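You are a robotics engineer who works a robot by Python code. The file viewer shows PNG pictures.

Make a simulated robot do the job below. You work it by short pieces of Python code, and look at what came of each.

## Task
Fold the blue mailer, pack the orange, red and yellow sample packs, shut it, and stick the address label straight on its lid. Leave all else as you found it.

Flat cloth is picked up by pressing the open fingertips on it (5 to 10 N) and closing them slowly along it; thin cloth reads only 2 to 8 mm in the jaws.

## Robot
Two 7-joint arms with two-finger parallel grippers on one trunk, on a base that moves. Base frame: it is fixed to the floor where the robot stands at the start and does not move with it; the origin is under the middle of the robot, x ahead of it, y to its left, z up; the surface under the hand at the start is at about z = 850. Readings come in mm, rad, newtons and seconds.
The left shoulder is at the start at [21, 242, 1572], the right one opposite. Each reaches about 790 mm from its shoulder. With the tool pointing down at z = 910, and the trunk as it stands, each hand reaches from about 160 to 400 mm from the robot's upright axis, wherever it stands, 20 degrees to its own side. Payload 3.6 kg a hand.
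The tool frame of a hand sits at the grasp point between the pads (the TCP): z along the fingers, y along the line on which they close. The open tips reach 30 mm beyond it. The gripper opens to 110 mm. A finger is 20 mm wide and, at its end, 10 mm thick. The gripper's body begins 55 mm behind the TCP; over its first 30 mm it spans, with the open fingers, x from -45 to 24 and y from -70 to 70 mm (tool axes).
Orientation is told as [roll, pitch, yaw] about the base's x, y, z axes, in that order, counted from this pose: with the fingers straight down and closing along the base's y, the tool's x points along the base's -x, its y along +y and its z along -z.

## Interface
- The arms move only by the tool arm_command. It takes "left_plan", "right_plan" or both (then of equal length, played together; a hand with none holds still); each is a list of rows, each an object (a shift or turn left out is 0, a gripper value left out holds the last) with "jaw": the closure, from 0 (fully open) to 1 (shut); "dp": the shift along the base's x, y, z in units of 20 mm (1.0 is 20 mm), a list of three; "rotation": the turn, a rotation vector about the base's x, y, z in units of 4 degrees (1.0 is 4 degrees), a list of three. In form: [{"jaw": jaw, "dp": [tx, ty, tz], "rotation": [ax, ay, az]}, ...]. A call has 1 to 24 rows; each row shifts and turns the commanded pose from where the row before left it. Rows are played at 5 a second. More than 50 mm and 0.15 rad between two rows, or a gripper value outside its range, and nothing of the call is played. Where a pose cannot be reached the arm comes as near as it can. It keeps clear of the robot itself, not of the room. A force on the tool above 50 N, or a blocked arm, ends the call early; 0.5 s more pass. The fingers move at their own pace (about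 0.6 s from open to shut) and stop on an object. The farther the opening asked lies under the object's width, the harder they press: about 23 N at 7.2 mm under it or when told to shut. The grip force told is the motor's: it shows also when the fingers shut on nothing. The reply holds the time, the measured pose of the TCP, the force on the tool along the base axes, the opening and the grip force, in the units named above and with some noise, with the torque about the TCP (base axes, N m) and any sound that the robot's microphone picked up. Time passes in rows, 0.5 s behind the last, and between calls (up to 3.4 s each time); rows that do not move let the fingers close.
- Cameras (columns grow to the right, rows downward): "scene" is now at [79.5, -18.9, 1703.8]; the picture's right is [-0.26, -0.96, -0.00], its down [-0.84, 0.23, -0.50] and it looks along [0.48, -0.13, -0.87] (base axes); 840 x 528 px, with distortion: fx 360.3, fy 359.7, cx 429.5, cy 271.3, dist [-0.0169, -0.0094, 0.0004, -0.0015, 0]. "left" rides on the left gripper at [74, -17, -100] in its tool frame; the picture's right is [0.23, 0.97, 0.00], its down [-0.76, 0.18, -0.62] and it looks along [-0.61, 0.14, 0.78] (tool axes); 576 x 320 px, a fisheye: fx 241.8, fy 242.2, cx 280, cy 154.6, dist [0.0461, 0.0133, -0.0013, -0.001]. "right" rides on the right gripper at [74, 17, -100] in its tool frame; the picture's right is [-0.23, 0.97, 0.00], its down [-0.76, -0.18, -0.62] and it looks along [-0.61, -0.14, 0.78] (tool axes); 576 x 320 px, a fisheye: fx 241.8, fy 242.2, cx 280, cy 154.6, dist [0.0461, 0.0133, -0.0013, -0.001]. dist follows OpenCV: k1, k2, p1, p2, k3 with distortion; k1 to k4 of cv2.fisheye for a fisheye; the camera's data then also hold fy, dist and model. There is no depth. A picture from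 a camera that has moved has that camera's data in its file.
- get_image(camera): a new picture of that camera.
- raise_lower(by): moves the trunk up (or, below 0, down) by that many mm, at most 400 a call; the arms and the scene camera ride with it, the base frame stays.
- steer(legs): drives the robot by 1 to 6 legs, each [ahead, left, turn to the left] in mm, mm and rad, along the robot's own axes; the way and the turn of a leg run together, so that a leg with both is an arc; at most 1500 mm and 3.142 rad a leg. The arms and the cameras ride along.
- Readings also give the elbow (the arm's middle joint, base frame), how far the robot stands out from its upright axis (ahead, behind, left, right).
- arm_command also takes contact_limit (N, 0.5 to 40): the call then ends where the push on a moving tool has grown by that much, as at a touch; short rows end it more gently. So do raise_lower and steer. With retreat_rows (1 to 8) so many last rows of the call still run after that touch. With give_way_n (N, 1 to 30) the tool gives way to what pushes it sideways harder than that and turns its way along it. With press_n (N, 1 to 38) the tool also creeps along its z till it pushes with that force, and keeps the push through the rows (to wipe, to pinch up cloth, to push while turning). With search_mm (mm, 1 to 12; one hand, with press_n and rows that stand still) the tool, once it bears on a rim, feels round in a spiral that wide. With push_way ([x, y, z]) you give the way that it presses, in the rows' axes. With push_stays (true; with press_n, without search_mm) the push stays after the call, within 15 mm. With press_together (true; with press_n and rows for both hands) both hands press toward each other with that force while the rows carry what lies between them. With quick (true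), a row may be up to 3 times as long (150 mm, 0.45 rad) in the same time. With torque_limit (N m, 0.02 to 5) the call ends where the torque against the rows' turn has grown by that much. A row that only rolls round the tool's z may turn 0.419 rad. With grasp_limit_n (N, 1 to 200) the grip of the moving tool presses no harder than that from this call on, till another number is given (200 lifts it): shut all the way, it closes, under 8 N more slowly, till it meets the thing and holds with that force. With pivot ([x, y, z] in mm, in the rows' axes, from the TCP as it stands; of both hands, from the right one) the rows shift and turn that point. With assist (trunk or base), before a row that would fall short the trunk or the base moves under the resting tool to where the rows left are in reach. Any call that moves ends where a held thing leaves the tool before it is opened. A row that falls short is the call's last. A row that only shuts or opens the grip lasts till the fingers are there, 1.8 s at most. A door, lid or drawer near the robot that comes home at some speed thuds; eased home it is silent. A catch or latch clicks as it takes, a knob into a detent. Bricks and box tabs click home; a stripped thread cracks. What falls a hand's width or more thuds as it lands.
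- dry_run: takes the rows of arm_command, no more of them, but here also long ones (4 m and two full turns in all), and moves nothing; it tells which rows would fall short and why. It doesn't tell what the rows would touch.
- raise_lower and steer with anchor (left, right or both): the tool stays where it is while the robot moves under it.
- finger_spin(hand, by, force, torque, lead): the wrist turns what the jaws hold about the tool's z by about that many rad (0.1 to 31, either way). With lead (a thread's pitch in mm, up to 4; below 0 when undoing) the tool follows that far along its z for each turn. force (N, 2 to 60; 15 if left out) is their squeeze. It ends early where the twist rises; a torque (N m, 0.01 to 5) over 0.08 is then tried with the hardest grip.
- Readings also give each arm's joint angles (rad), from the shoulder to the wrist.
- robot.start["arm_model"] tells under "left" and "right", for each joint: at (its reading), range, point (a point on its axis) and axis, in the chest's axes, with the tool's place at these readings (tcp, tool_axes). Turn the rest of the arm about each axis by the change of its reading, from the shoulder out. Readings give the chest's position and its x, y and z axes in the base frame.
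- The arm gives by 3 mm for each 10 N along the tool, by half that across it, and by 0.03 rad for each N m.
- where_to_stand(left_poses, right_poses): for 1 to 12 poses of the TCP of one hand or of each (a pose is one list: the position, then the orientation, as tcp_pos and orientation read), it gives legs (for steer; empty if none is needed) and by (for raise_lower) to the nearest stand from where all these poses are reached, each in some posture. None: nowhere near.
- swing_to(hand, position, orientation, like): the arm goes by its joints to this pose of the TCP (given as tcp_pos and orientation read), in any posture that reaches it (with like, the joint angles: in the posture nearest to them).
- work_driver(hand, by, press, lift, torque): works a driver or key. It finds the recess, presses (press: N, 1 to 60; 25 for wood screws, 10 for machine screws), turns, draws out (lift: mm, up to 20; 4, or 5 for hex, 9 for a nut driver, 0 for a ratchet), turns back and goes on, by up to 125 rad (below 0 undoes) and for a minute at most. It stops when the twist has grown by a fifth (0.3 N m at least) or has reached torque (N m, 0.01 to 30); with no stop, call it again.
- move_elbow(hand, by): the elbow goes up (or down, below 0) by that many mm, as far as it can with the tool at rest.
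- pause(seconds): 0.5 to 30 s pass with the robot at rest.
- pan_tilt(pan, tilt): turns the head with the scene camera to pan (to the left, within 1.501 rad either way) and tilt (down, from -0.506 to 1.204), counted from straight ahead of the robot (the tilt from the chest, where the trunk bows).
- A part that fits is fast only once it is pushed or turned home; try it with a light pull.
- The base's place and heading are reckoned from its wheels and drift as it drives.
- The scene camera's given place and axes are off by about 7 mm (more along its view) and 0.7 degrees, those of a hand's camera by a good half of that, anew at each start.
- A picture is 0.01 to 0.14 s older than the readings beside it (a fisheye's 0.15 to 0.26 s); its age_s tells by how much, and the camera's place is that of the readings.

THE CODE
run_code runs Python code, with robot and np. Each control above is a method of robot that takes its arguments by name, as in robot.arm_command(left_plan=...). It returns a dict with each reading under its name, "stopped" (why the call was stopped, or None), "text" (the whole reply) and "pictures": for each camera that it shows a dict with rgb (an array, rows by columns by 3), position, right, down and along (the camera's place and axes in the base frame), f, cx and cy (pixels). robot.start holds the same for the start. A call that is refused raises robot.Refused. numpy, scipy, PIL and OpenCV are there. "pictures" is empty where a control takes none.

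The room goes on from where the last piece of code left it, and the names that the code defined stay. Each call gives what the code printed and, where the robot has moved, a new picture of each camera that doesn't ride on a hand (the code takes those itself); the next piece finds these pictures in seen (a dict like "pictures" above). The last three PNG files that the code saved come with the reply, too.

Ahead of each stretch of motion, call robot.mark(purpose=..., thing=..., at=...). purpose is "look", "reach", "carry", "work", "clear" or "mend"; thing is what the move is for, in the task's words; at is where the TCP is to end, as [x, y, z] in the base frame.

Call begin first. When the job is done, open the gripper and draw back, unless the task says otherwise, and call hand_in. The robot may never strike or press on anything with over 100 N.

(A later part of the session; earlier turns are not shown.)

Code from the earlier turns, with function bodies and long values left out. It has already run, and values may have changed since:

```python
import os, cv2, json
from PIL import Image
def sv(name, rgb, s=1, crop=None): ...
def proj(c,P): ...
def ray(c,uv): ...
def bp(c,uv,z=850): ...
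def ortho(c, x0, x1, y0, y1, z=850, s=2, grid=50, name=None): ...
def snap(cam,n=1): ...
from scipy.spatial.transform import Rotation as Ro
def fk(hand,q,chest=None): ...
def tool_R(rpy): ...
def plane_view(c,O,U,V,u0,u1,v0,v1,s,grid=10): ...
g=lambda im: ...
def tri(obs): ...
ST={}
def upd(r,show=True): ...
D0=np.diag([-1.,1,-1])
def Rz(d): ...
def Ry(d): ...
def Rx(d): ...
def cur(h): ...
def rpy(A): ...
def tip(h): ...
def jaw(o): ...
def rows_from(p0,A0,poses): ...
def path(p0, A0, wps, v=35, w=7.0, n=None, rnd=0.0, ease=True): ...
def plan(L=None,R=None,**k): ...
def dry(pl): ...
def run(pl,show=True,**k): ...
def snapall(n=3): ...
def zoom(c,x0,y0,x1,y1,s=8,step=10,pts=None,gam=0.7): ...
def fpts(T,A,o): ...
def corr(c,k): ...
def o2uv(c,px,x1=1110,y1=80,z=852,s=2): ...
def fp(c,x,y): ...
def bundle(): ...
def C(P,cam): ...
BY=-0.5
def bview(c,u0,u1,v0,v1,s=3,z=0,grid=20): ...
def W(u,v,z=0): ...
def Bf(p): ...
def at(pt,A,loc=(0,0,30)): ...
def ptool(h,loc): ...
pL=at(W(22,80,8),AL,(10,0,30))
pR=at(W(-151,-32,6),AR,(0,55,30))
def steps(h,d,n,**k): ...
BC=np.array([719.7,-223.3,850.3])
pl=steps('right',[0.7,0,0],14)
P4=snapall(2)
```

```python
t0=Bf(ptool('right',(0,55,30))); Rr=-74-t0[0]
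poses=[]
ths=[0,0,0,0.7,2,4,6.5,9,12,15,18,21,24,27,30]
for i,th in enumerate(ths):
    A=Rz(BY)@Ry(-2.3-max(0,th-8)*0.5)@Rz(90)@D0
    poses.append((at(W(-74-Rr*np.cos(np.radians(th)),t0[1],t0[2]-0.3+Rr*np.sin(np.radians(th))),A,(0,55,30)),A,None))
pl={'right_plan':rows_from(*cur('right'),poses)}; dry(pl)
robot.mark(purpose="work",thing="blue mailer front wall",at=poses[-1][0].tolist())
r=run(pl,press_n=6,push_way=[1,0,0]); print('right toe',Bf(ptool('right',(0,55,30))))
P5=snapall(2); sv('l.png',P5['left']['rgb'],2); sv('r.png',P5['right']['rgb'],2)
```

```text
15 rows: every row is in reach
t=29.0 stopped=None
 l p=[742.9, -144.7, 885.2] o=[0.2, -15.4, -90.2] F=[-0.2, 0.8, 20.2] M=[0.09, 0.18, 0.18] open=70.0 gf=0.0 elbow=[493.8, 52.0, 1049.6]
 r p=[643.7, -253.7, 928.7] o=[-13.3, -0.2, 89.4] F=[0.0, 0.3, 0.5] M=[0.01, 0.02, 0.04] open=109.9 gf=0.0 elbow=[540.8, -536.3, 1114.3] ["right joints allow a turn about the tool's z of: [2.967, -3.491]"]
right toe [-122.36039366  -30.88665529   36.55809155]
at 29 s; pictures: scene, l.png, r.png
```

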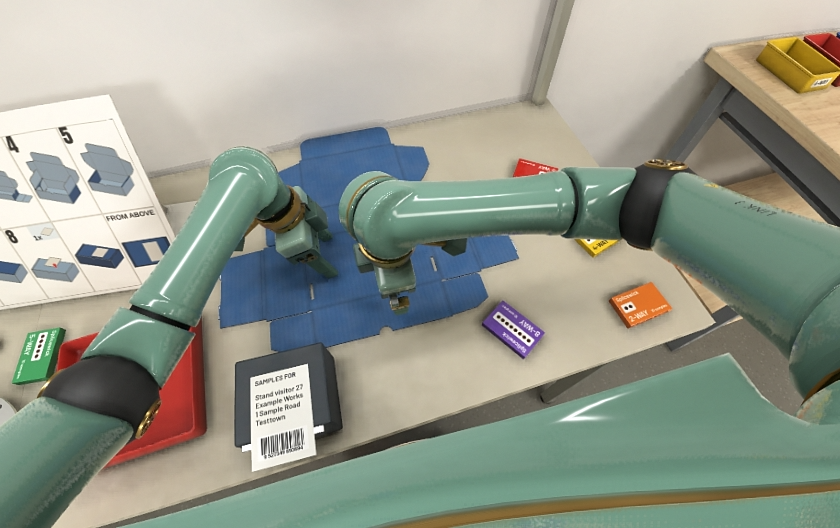

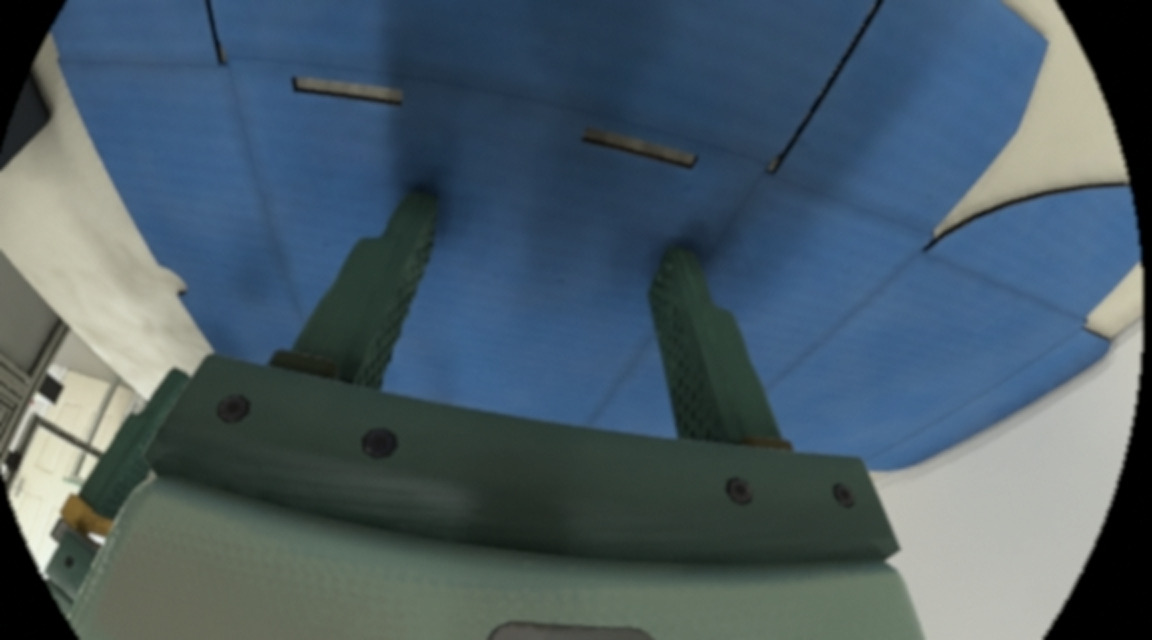

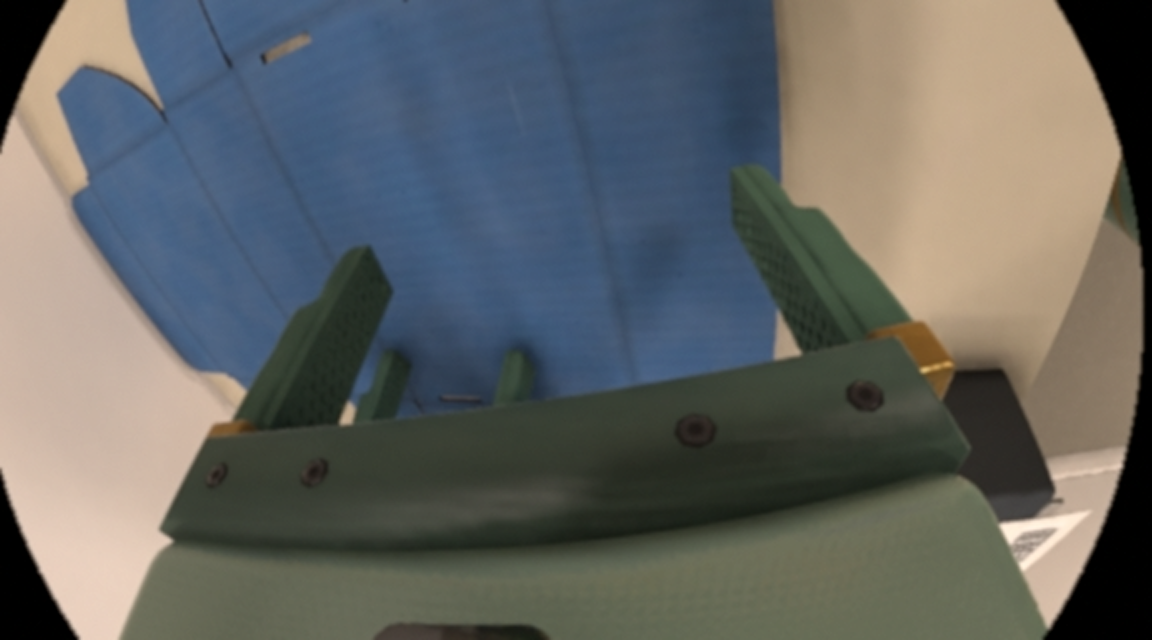

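```python
ANG=dict(F=0,B=0,eFL=0,eFR=0,eBL=0,eBR=0,oL=0,oR=0,r1L=0,r1R=0,r2L=0,r2R=0,lid=0,wL=0,wR=0,tuck=0)
def hinge(p,ax,deg):
    R=Ro.from_rotvec(np.radians(deg)*np.array(ax,float)).as_matrix(); M=np.eye(4); M[:3,:3]=R; p=np.array(p,float); M[:3,3]=p-R@p; return M
HZ=1.0
def model(a,bc=None,by=None):
    bc=BC if bc is None else bc; by=BY if by is None else by
    M0=np.eye(4); M0[:3,:3]=Rz(by); M0[:3,3]=bc; out={}; TM={}
    def add(n,M,poly): P=np.array([[u,v,HZ+0.7,1] for u,v in poly]); out[n]=(P@M.T)[:,:3]; TM[n]=M
    add('base',M0,[(-74,-115.5),(74,-115.5),(74,115.5),(-74,115.5)])
    MF=M0@hinge([-74,0,HZ],[0,1,0],a['F']); MB=M0@hinge([74,0,HZ],[0,-1,0],a['B'])
    add('F',MF,[(-74,-112),(-144.5,-112),(-144.5,-11),(-137,-8),(-134,0),(-137,8),(-144.5,11),(-144.5,112),(-74,112)])
    add('B',MB,[(74,-112),(144.5,-112),(144.5,112),(74,112)])
    ML=MB@hinge([144.5,0,HZ],[0,-1,0],a['lid']); add('lid',ML,[(144.5,-105),(289,-105),(289,105),(144.5,105)])
    add('tuck',ML@hinge([289,0,HZ],[0,-1,0],a['tuck']),[(289,-100),(335,-99),(348,-94),(353,-82),(353,82),(348,94),(335,99),(289,100)])
    for S,s in(('L',1),('R',-1)):
        for Wn,MM,g_ in(('F',MF,-1),('B',MB,1)):
            add('e'+Wn+S,MM@hinge([0,s*112,HZ],[s,0,0],a['e'+Wn+S]),[(g_*77,s*112),(g_*77,s*181),(g_*127,s*181),(g_*139,s*157),(g_*142,s*112)])
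        Mo=M0@hinge([0,s*115.5,HZ],[s,0,0],a['o'+S]); add('o'+S,Mo,[(-74.5,s*115.5),(-74.5,s*187),(74.5,s*187),(74.5,s*115.5)])
        M1=Mo@hinge([0,s*187,HZ],[s,0,0],a['r1'+S]); add('r'+S,M1,[(-71,s*187),(-71,s*193),(71,s*193),(71,s*187)])
        add('i'+S,M1@hinge([0,s*193,HZ],[s,0,0],a['r2'+S]),[(-71,s*193),(-68,s*262),(68,s*262),(71,s*193)])
        add('w'+S,ML@hinge([0,s*105,HZ],[s,0,0],a['w'+S]),[(147,s*105),(151,s*122),(165,s*138),(185,s*153),(208,s*166),(262,s*166),(282,s*105)])
        for g_ in(-1,1): add('s%s%d'%(S,g_),M0,[(g_*24,s*106.5),(g_*54,s*106.5),(g_*54,s*111.5),(g_*24,s*111.5)])
    model.TM=TM
    return out
def overlay(c,a=None,s=2,crop=None,only=None,extra=None,gam=0.75):
    x0,y0,x1,y1=crop or (0,0,c['rgb'].shape[1],c['rgb'].shape[0])
    im=cv2.resize(c['rgb'][y0:y1,x0:x1],None,fx=s,fy=s,interpolation=cv2.INTER_CUBIC); im=np.ascontiguousarray((255*(im/255.)**gam).astype(np.uint8))
    m=model(a or ANG)
    if extra: m.update(extra)
    for n,P in m.items():
        if only and n not in only: continue
        Q=np.vstack([np.linspace(P[i],P[(i+1)%len(P)],max(2,int(np.linalg.norm(P[i]-P[(i+1)%len(P)])/4))) for i in range(len(P))])
        d=Q-c['position']; ok=d@c['along']>0.15*np.linalg.norm(d,axis=1)
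        for u,v in proj(c,Q[ok]) if ok.any() else []: cv2.circle(im,(int(round((u-x0+.5)*s)),int(round((v-y0+.5)*s))),1,(255,220,0),-1)
    return im
def show3(P,a=None,crop=(200,110,560,380),**k):
    Image.fromarray(overlay(C(P,'scene'),a,4,crop,**k)).save('s.png'); Image.fromarray(overlay(C(P,'left'),a,2.5,**k)).save('l.png'); Image.fromarray(overlay(C(P,'right'),a,2.5,**k)).save('r.png')
show3(P5)
```

```text
at 29 s; pictures: s.png, l.png, r.png
```

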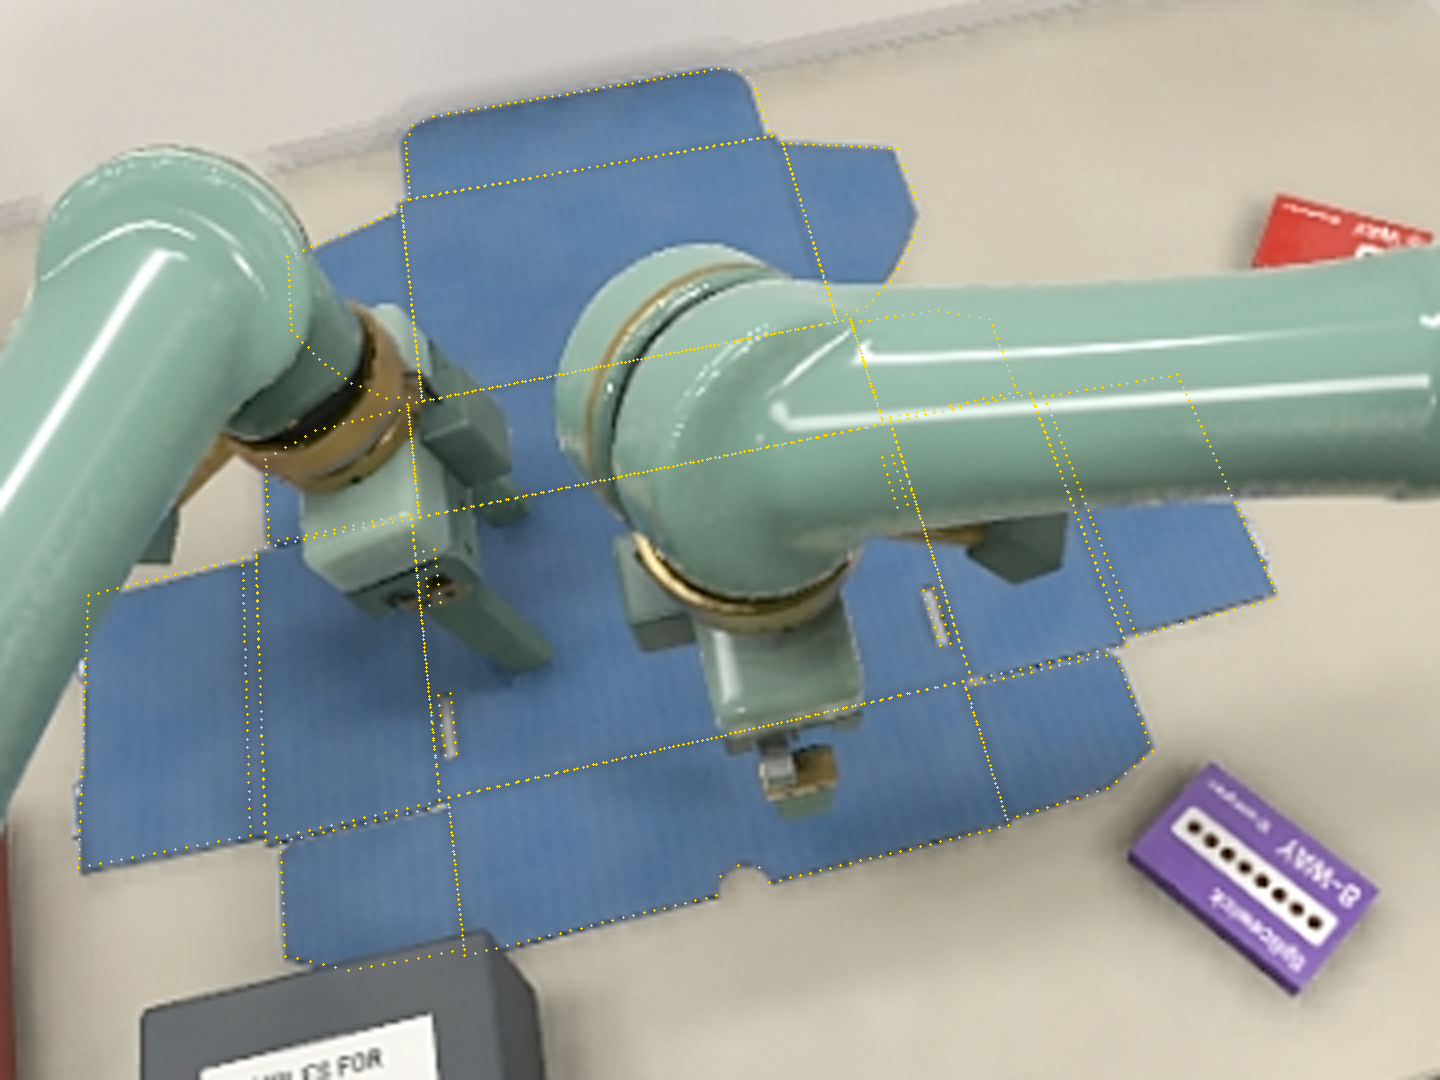

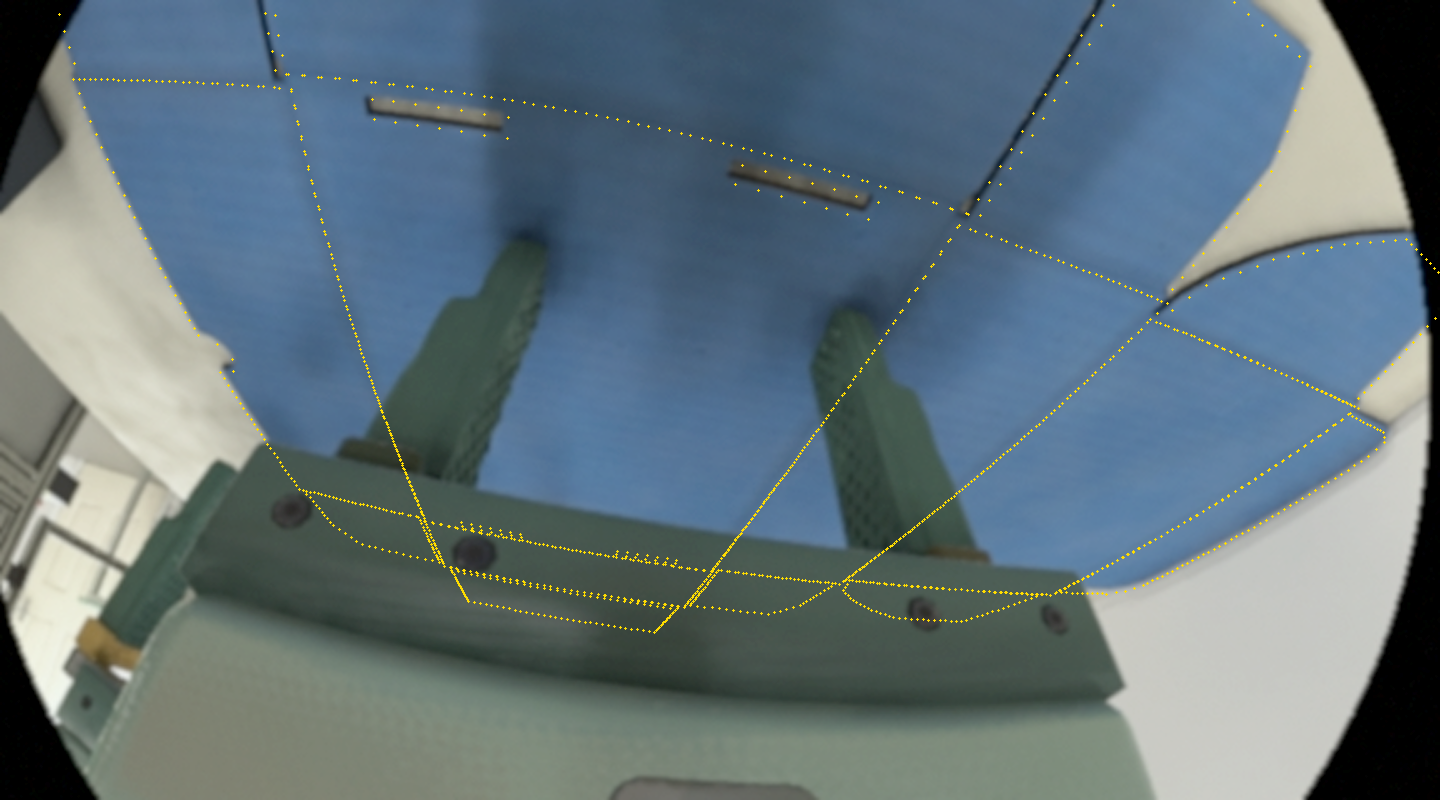

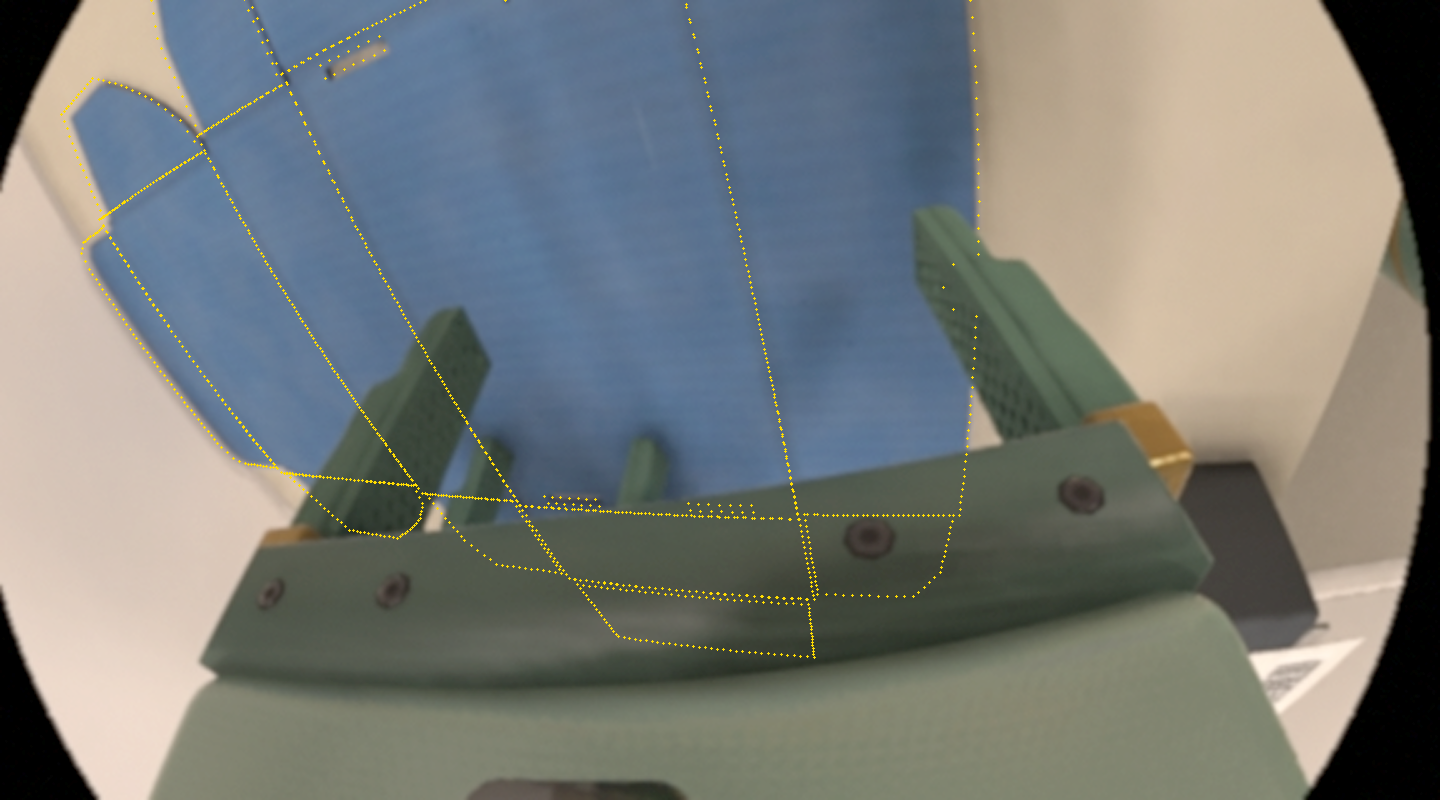

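```python
AR=Rz(BY)@Ry(-2.0)@Rz(90)@D0
TOE=(0,55,30)
pl=plan(R=[(at(W(-149,-32,16),AR,TOE),AR,None),(at(W(-149,-32,2.5),AR,TOE),AR,None)],v=14,rnd=5)
robot.mark(purpose="mend",thing="blue mailer front wall",at=at(W(-146,-32,0),AR,TOE).tolist())
r=run(pl); print('toe',Bf(ptool('right',TOE)))
r=run(steps('right',[0,0,-0.5],10),contact_limit=3); print('toe',Bf(ptool('right',TOE)))
d=Bf(ptool('right',TOE))
r=run(steps('right',[(-145.0-d[0])/4,0,-0.15],4)+[] if False else {'right_plan':steps('right',[(-145.0-d[0])/4,0,-0.15],4)['right_plan']+[{},{}]}); print('toe',Bf(ptool('right',TOE)))
P6=snapall(2); Image.fromarray(zoom(P6['right'],300,40,440,180,6)).save('r.png')
```

```text
t=30.9 stopped=None
 l p=[742.9, -144.7, 885.2] o=[0.2, -15.4, -90.2] F=[0.8, 1.2, 19.5] M=[0.08, 0.17, 0.14] open=70.0 gf=0.1 elbow=[493.8, 52.0, 1049.6]
 r p=[624.7, -254.3, 884.7] o=[-2.2, -0.3, 89.4] F=[0.6, 0.1, -0.3] M=[0.03, 0.01, -0.04] open=109.9 gf=0.0 elbow=[531.9, -531.1, 1097.4] ["right joints allow a turn about the tool's z of: [2.618, -3.316]"]
toe [-148.54598209  -31.556111      2.3325612 ]
t=32.9 stopped=stopped in row 8 (right hand): the force on the tool changed by as much as was asked; the commanded pose now lies on the row's line, as far along as the tool got
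 l p=[742.9, -144.7, 885.2] o=[0.2, -15.4, -90.2] F=[-0.7, 2.8, 20.1] M=[0.07, 0.19, 0.12] open=70.0 gf=0.0 elbow=[493.8, 52.0, 1049.6]
 r p=[625.5, -255.8, 882.1] o=[-2.1, -0.3, 89.4] F=[0.2, 0.3, -0.6] M=[-0.02, 0.01, -0.01] open=109.9 gf=0.0 elbow=[531.9, -531.1, 1097.4] ["right joints allow a turn about the tool's z of: [2.618, -3.316]", "stopped in row 8 (right hand): the force on the tool changed by as much as was asked; the commanded pose now lies on the row's line, as far along as the tool got"]
toe [-147.79695172  -33.04947866   -0.15973495]
t=34.5 stopped=None
 l p=[742.9, -144.7, 885.2] o=[0.2, -15.4, -90.2] F=[-1.7, 2.1, 21.3] M=[0.08, 0.26, 0.16] open=70.0 gf=0.1 elbow=[497.2, 50.7, 1049.5]
 r p=[627.7, -254.4, 882.9] o=[-2.2, -0.3, 89.4] F=[0.7, 0.8, 0.9] M=[0.06, 0.0, -0.05] open=109.8 gf=0.1 elbow=[531.9, -531.1, 1097.4] ["right joints allow a turn about the tool's z of: [2.618, -3.316]"]
toe [-145.5451573   -31.5978603     0.53273757]
at 34 s; pictures: scene, r.png
```

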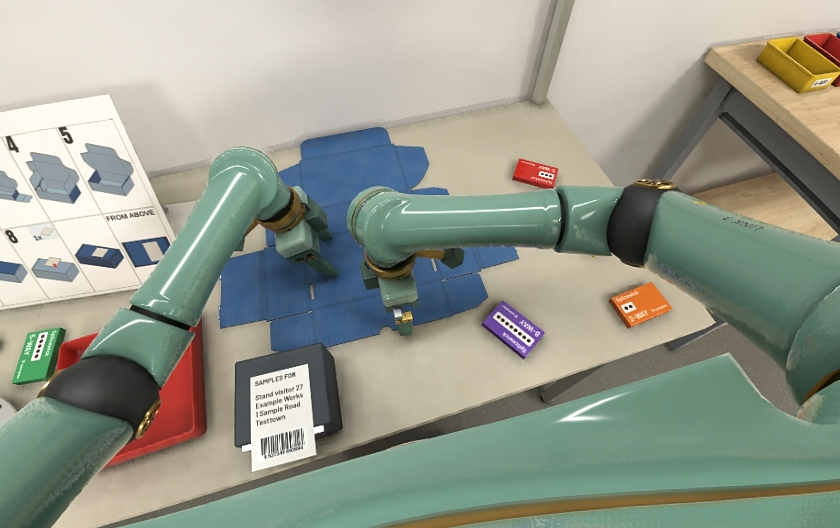

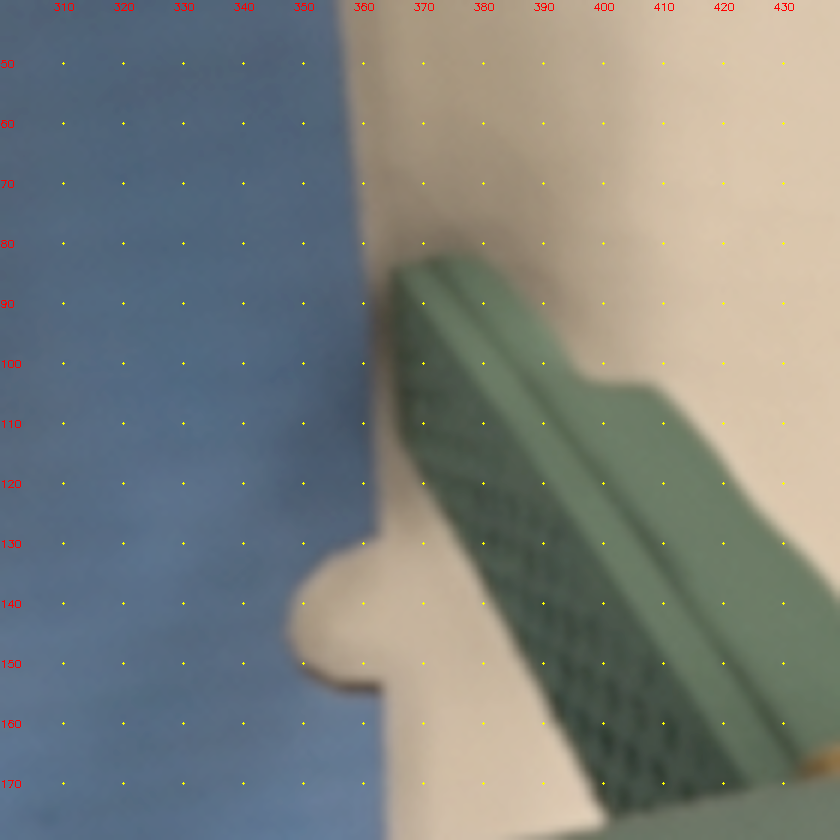

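```python
def still(h,n): return [{} for i in range(n)]
robot.mark(purpose="work",thing="blue mailer front wall",at=at(W(-143,-32,0),AR,TOE).tolist())
r=run({'right_plan':steps('right',[0.8,0,-0.15],4)['right_plan']+[{},{},{}]}); print('toe',Bf(ptool('right',TOE))); print(r['text'])
P6=snapall(2); Image.fromarray(zoom(P6['right'],300,40,440,180,6)).save('r.png')
```

```text
t=35.9 stopped=None
 l p=[742.9, -144.7, 885.2] o=[0.2, -15.4, -90.2] F=[0.7, 1.2, 19.1] M=[0.07, 0.19, 0.14] open=70.0 gf=0.0 elbow=[497.2, 50.7, 1049.5]
 r p=[630.0, -255.9, 882.8] o=[-2.0, -0.3, 89.4] F=[-3.5, -0.3, 0.4] M=[-0.04, 0.11, 0.04] open=109.9 gf=0.1 elbow=[531.7, -529.1, 1098.2] ["right joints allow a turn about the tool's z of: [2.618, -3.316]"]
toe [-143.32842825  -33.16432506    0.59416495]
clock: 35.9
left_tcp_pos: [742.9, -144.7, 885.2]
left_orientation: [0.003, -0.268, -1.575]
left_contact_force: [0.7, 1.2, 19.1]
left_mean force: [-0.13, 1.86, 19.98]
left_still pressing with: 20
left_moment: [0.07, 0.19, 0.14]
left_opening: 70.0
left_finger_force: 0.0
left_joint angles: [0.724, 0.155, -0.675, 1.271, 1.337, -1.904, -0.363]
left_elbow: [497.2, 50.7, 1049.5]
right_tcp_pos: [630.0, -255.9, 882.8]
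right_orientation: [-0.035, -0.005, 1.561]
right_contact_force: [-3.5, -0.3, 0.4]
right_mean force: [-2.97, -0.43, 0.41]
right_moment: [-0.04, 0.11, 0.04]
right_opening: 109.9
right_finger_force: 0.1
right_joint angles: [0.97, 0.307, -1.436, 1.667, 1.487, -1.861, 0.354]
right_elbow: [531.7, -529.1, 1098.2]
right joints allow a turn about the tool's z of: [2.618, -3.316]
trunk travel left (down, up): [-399.0, 364.0]
robot x, y, heading: [242.0, -217.0, -0.002]
stands out: [557.0, 314.0, 346.0, 369.0]
chest position: [267.1, -221.8, 1285.6]
chest axes: [[0.9974, 0.0007, -0.0722], [-0.0007, 1.0, 0.0001], [0.0722, -0.0001, 0.9974]]
head pan, tilt: [-0.267, 1.047]
at 36 s; pictures: scene, r.png
```

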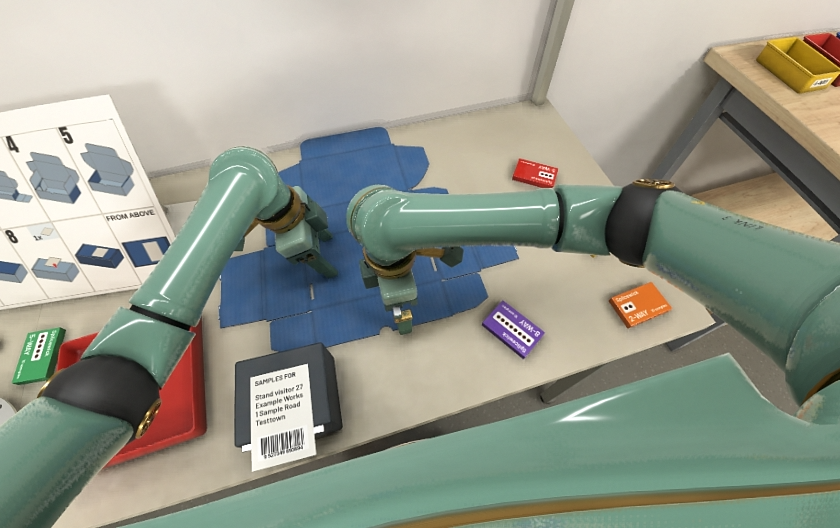

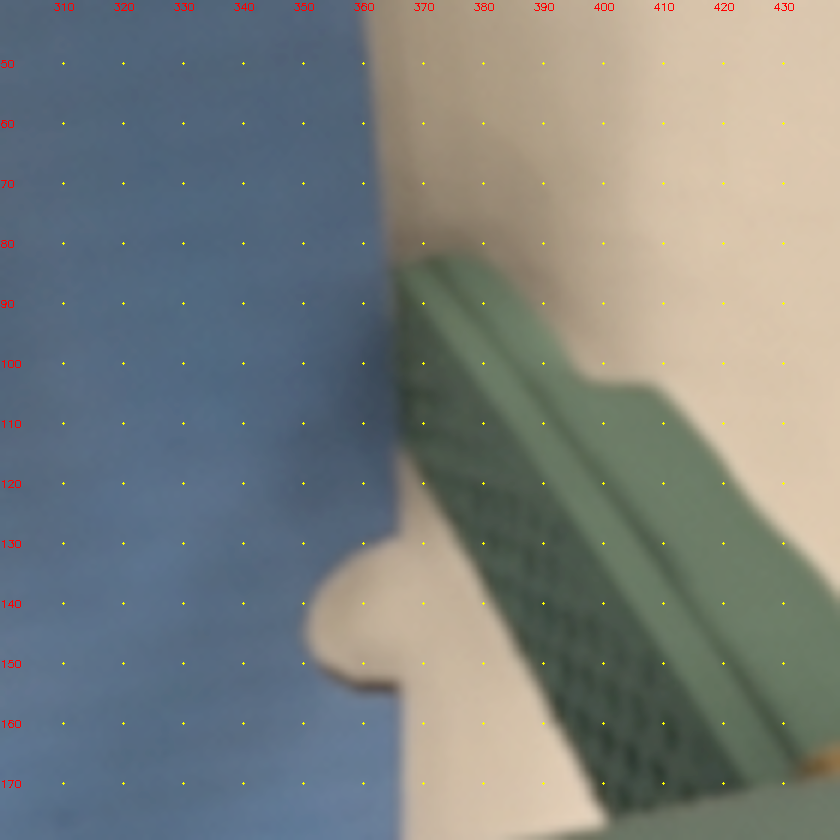

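```python
def mf(): return ST.get('left_mean force'),ST.get('right_mean force')
r=run({'right_plan':steps('right',[0.3,0,-0.5],2)['right_plan']+[{},{},{}]},show=False); print('toe',Bf(ptool('right',TOE)).round(1),mf(),ST['right_moment'])
if ST['right_mean force'][2]<2:
    r=run({'right_plan':steps('right',[0.0,0,-0.4],2)['right_plan']+[{},{},{}]},show=False); print('toe',Bf(ptool('right',TOE)).round(1),mf(),ST['right_moment'])
r=run({'right_plan':[{'dp':[0.5/20,0,1/20]},{'dp':[0.2/20,0,2.5/20]},{'dp':[0.3/20,0,3/20]},{'dp':[0.4/20,0,3/20]},{},{},{}]},show=False); print('toe',Bf(ptool('right',TOE)).round(1),mf(),ST['right_moment'])
P6=snapall(2); Image.fromarray(zoom(P6['right'],300,40,440,180,6)).save('r.png'); Image.fromarray(zoom(P6['left'],0,60,200,260,5)).save('l.png')
```

```text
toe [-143.2  -33.3    0.6] ([1.09, 1.15, 19.94], [-4.96, -1.3, 2.0]) [-0.04, 0.3, 0.11]
toe [-142.9  -32.6    7.4] ([0.62, 1.43, 19.26], [-6.14, -0.93, -1.37]) [-0.06, 0.08, 0.07]
at 39 s; pictures: scene, r.png, l.png
```

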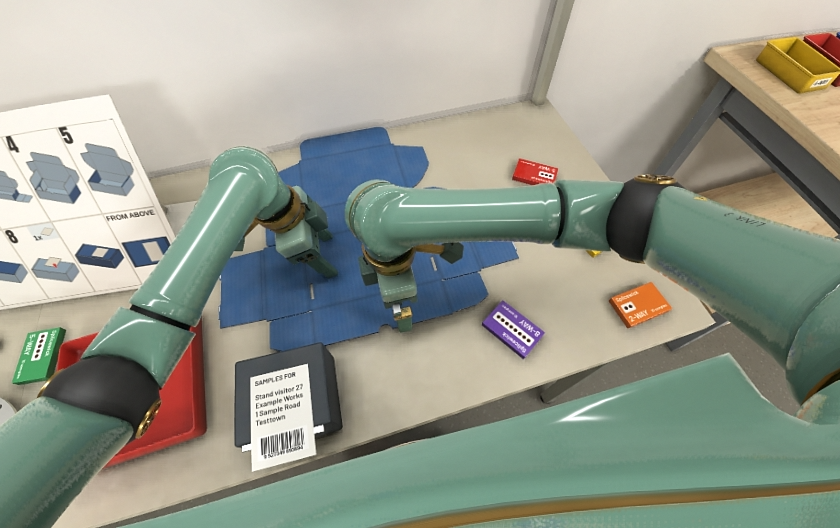

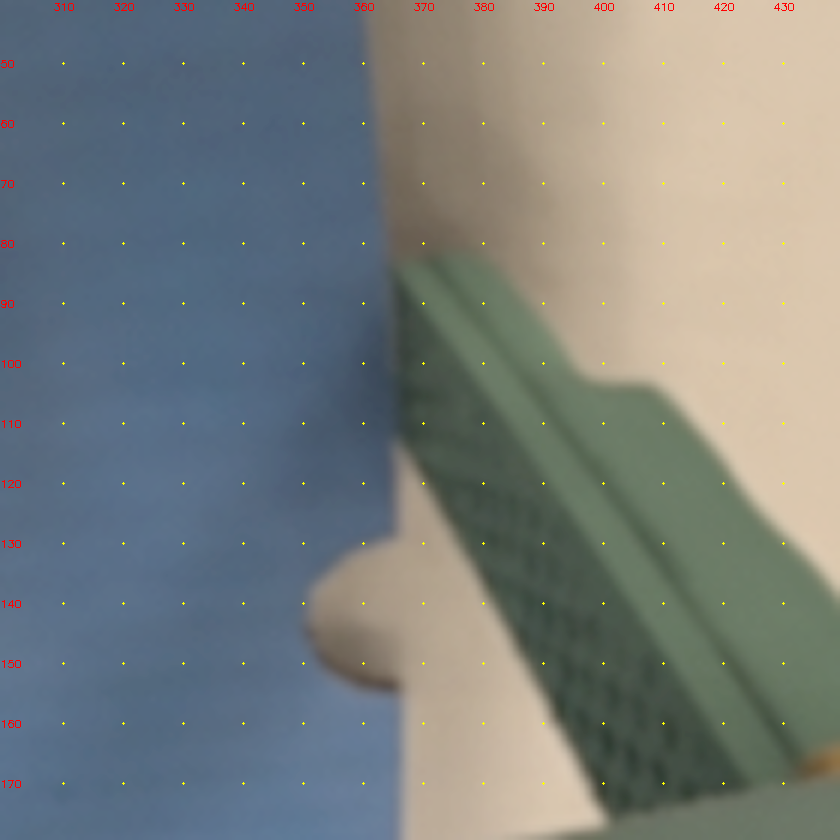

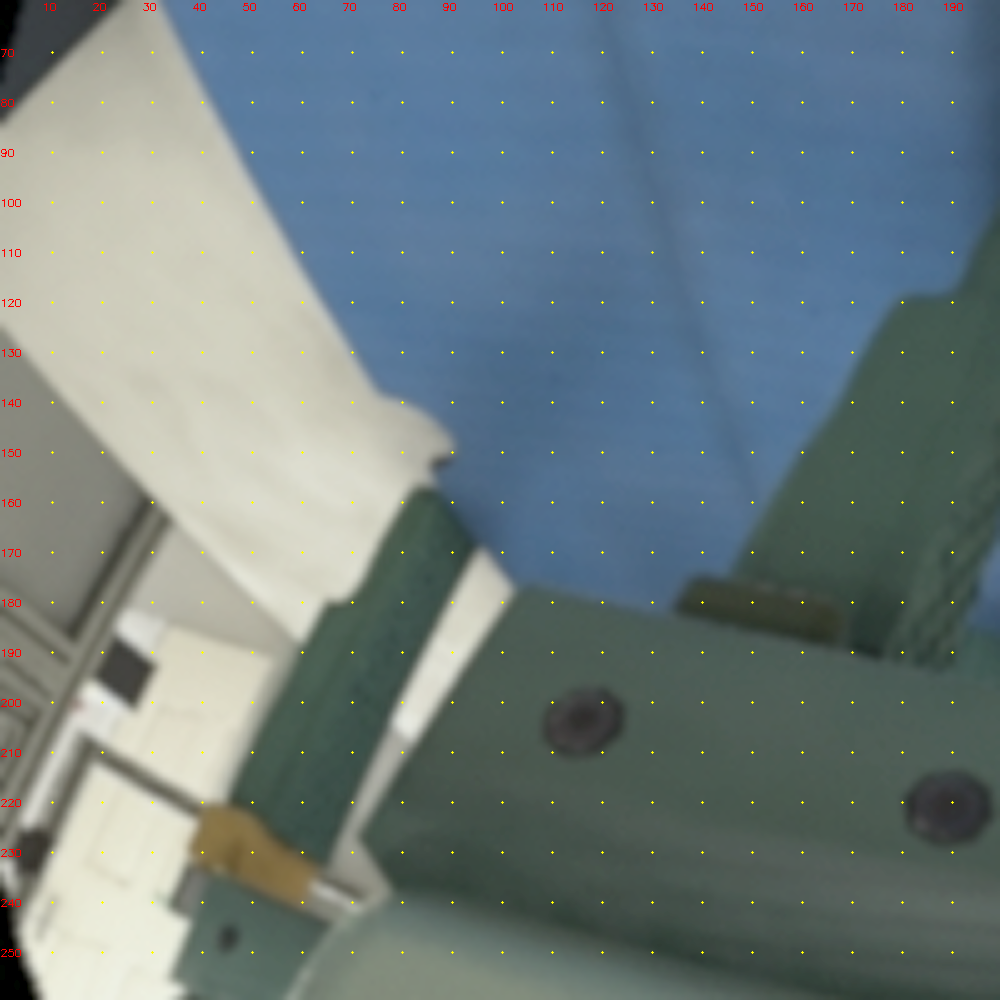

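```python
def arc_step(th0,th1,dr,n=2,R=70.5):
    a=np.radians(np.linspace(th0,th1,n+1)); rr=R-np.linspace(0,dr,n+1)
    P=np.c_[-rr*np.cos(a),0*a,rr*np.sin(a)]@Rz(BY).T
    return [{'dp':(d/20).tolist()} for d in np.diff(P,axis=0)]
th=5.8
for k in range(5):
    f=np.array(ST['right_mean force']); a=np.radians(th); N=-f[0]*np.cos(a)+f[2]*np.sin(a); T=-(f[0]*np.sin(a)+f[2]*np.cos(a))
    print('th',round(th,1),'N',N.round(2),'T',T.round(2),Bf(ptool('right',TOE)).round(1),mf())
    if N<2 or k==4: break
    dr=float(np.clip((max(8,2.2*T+1.5)-N)*0.3,-0.3,1.2))
    r=run({'right_plan':arc_step(th,th+4,dr)+[{},{},{}]},show=False); th+=4
P6=snapall(2); Image.fromarray(zoom(P6['right'],300,40,440,180,6)).save('r.png')
```

```text
th 5.8 N 5.97 T 1.98 [-142.9  -32.6    7.4] ([0.62, 1.43, 19.26], [-6.14, -0.93, -1.37])
th 9.8 N 5.81 T 2.99 [-141.8  -32.2   11.1] ([1.45, 1.69, 19.17], [-6.23, -0.96, -1.96])
th 13.8 N -0.2 T -0.32 [-137.4  -31.8   18.1] ([0.07, 0.74, 20.48], [0.27, -0.3, 0.26])
at 41 s; pictures: scene, r.png
```

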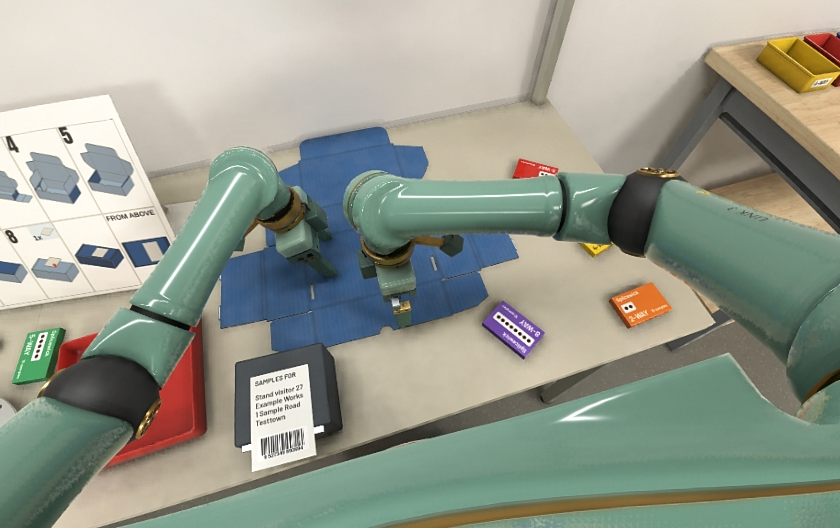

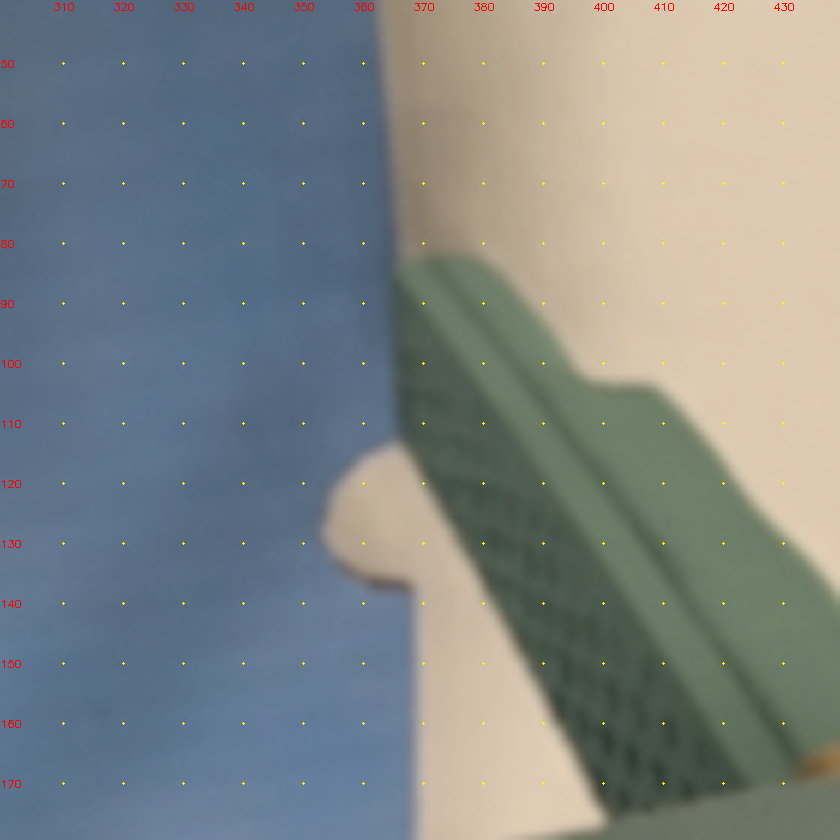

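```python
AL=Rz(BY)@Rx(-25)@Rz(-90)@D0
pL=at(W(50,8,4.5),AL,(10,0,30)); p0,A0=cur('left')
pR=at(W(-147,-28,3),AR,TOE)
pl=plan(L=[(p0+[0,0,9],A0,None),(pL+[0,0,8],AL,None),(pL,AL,None)],R=[(at(W(-148,-30,12),AR,TOE),AR,None),(pR,AR,None)],v=18,w=4,rnd=5); dry(pl)
robot.mark(purpose="mend",thing="blue mailer",at=pL.tolist())
r=run(pl); print(Bf(ptool('left',(10,0,30))),Bf(ptool('right',TOE)))
if not r['stopped'] and 'out of reach' not in r['text']:
    r=run(steps('left',[0,0,0],6),press_n=35,push_way=[0,0,-1],push_stays=True); print(Bf(ptool('left',(10,0,30))),Bf(ptool('right',TOE)))
P7=snapall(2); show3(P7)
```

```text
6 rows: every row is in reach
t=42.9 stopped=None
 l p=[767.8, -209.3, 883.5] o=[-0.1, -24.5, -91.1] F=[-7.1, 9.6, 19.2] M=[0.22, 0.15, 0.05] open=69.9 gf=0.8 elbow=[514.8, 3.8, 1071.9]
 r p=[625.5, -250.3, 884.7] o=[-2.4, 0.2, 89.4] F=[-0.3, -0.9, 0.3] M=[0.01, -0.01, 0.03] open=109.9 gf=0.0 elbow=[532.1, -523.8, 1098.3] ["left joints allow a turn about the tool's z of: [2.443, -3.665]", "right joints allow a turn about the tool's z of: [2.618, -3.316]"]
[47.91119322 11.09757783  1.75222522] [-147.6528165   -27.83901747    2.11739345]
t=44.3 stopped=None
 l p=[767.8, -209.2, 883.3] o=[0.1, -24.7, -91.2] F=[-9.7, 10.0, 33.7] M=[0.18, 0.25, 0.06] open=69.9 gf=0.9 elbow=[516.9, 2.6, 1070.5]
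 r p=[625.5, -250.4, 885.1] o=[-1.9, 0.2, 89.4] F=[1.0, -0.2, 0.0] M=[0.03, -0.03, 0.0] open=109.9 gf=0.1 elbow=[532.1, -523.8, 1098.3] ["left joints allow a turn about the tool's z of: [2.269, -3.84]"]
[47.99554984 11.07087047  1.56580618] [-147.90840496  -27.95885691    2.94784193]
at 44 s; pictures: scene, s.png, l.png, r.png
```

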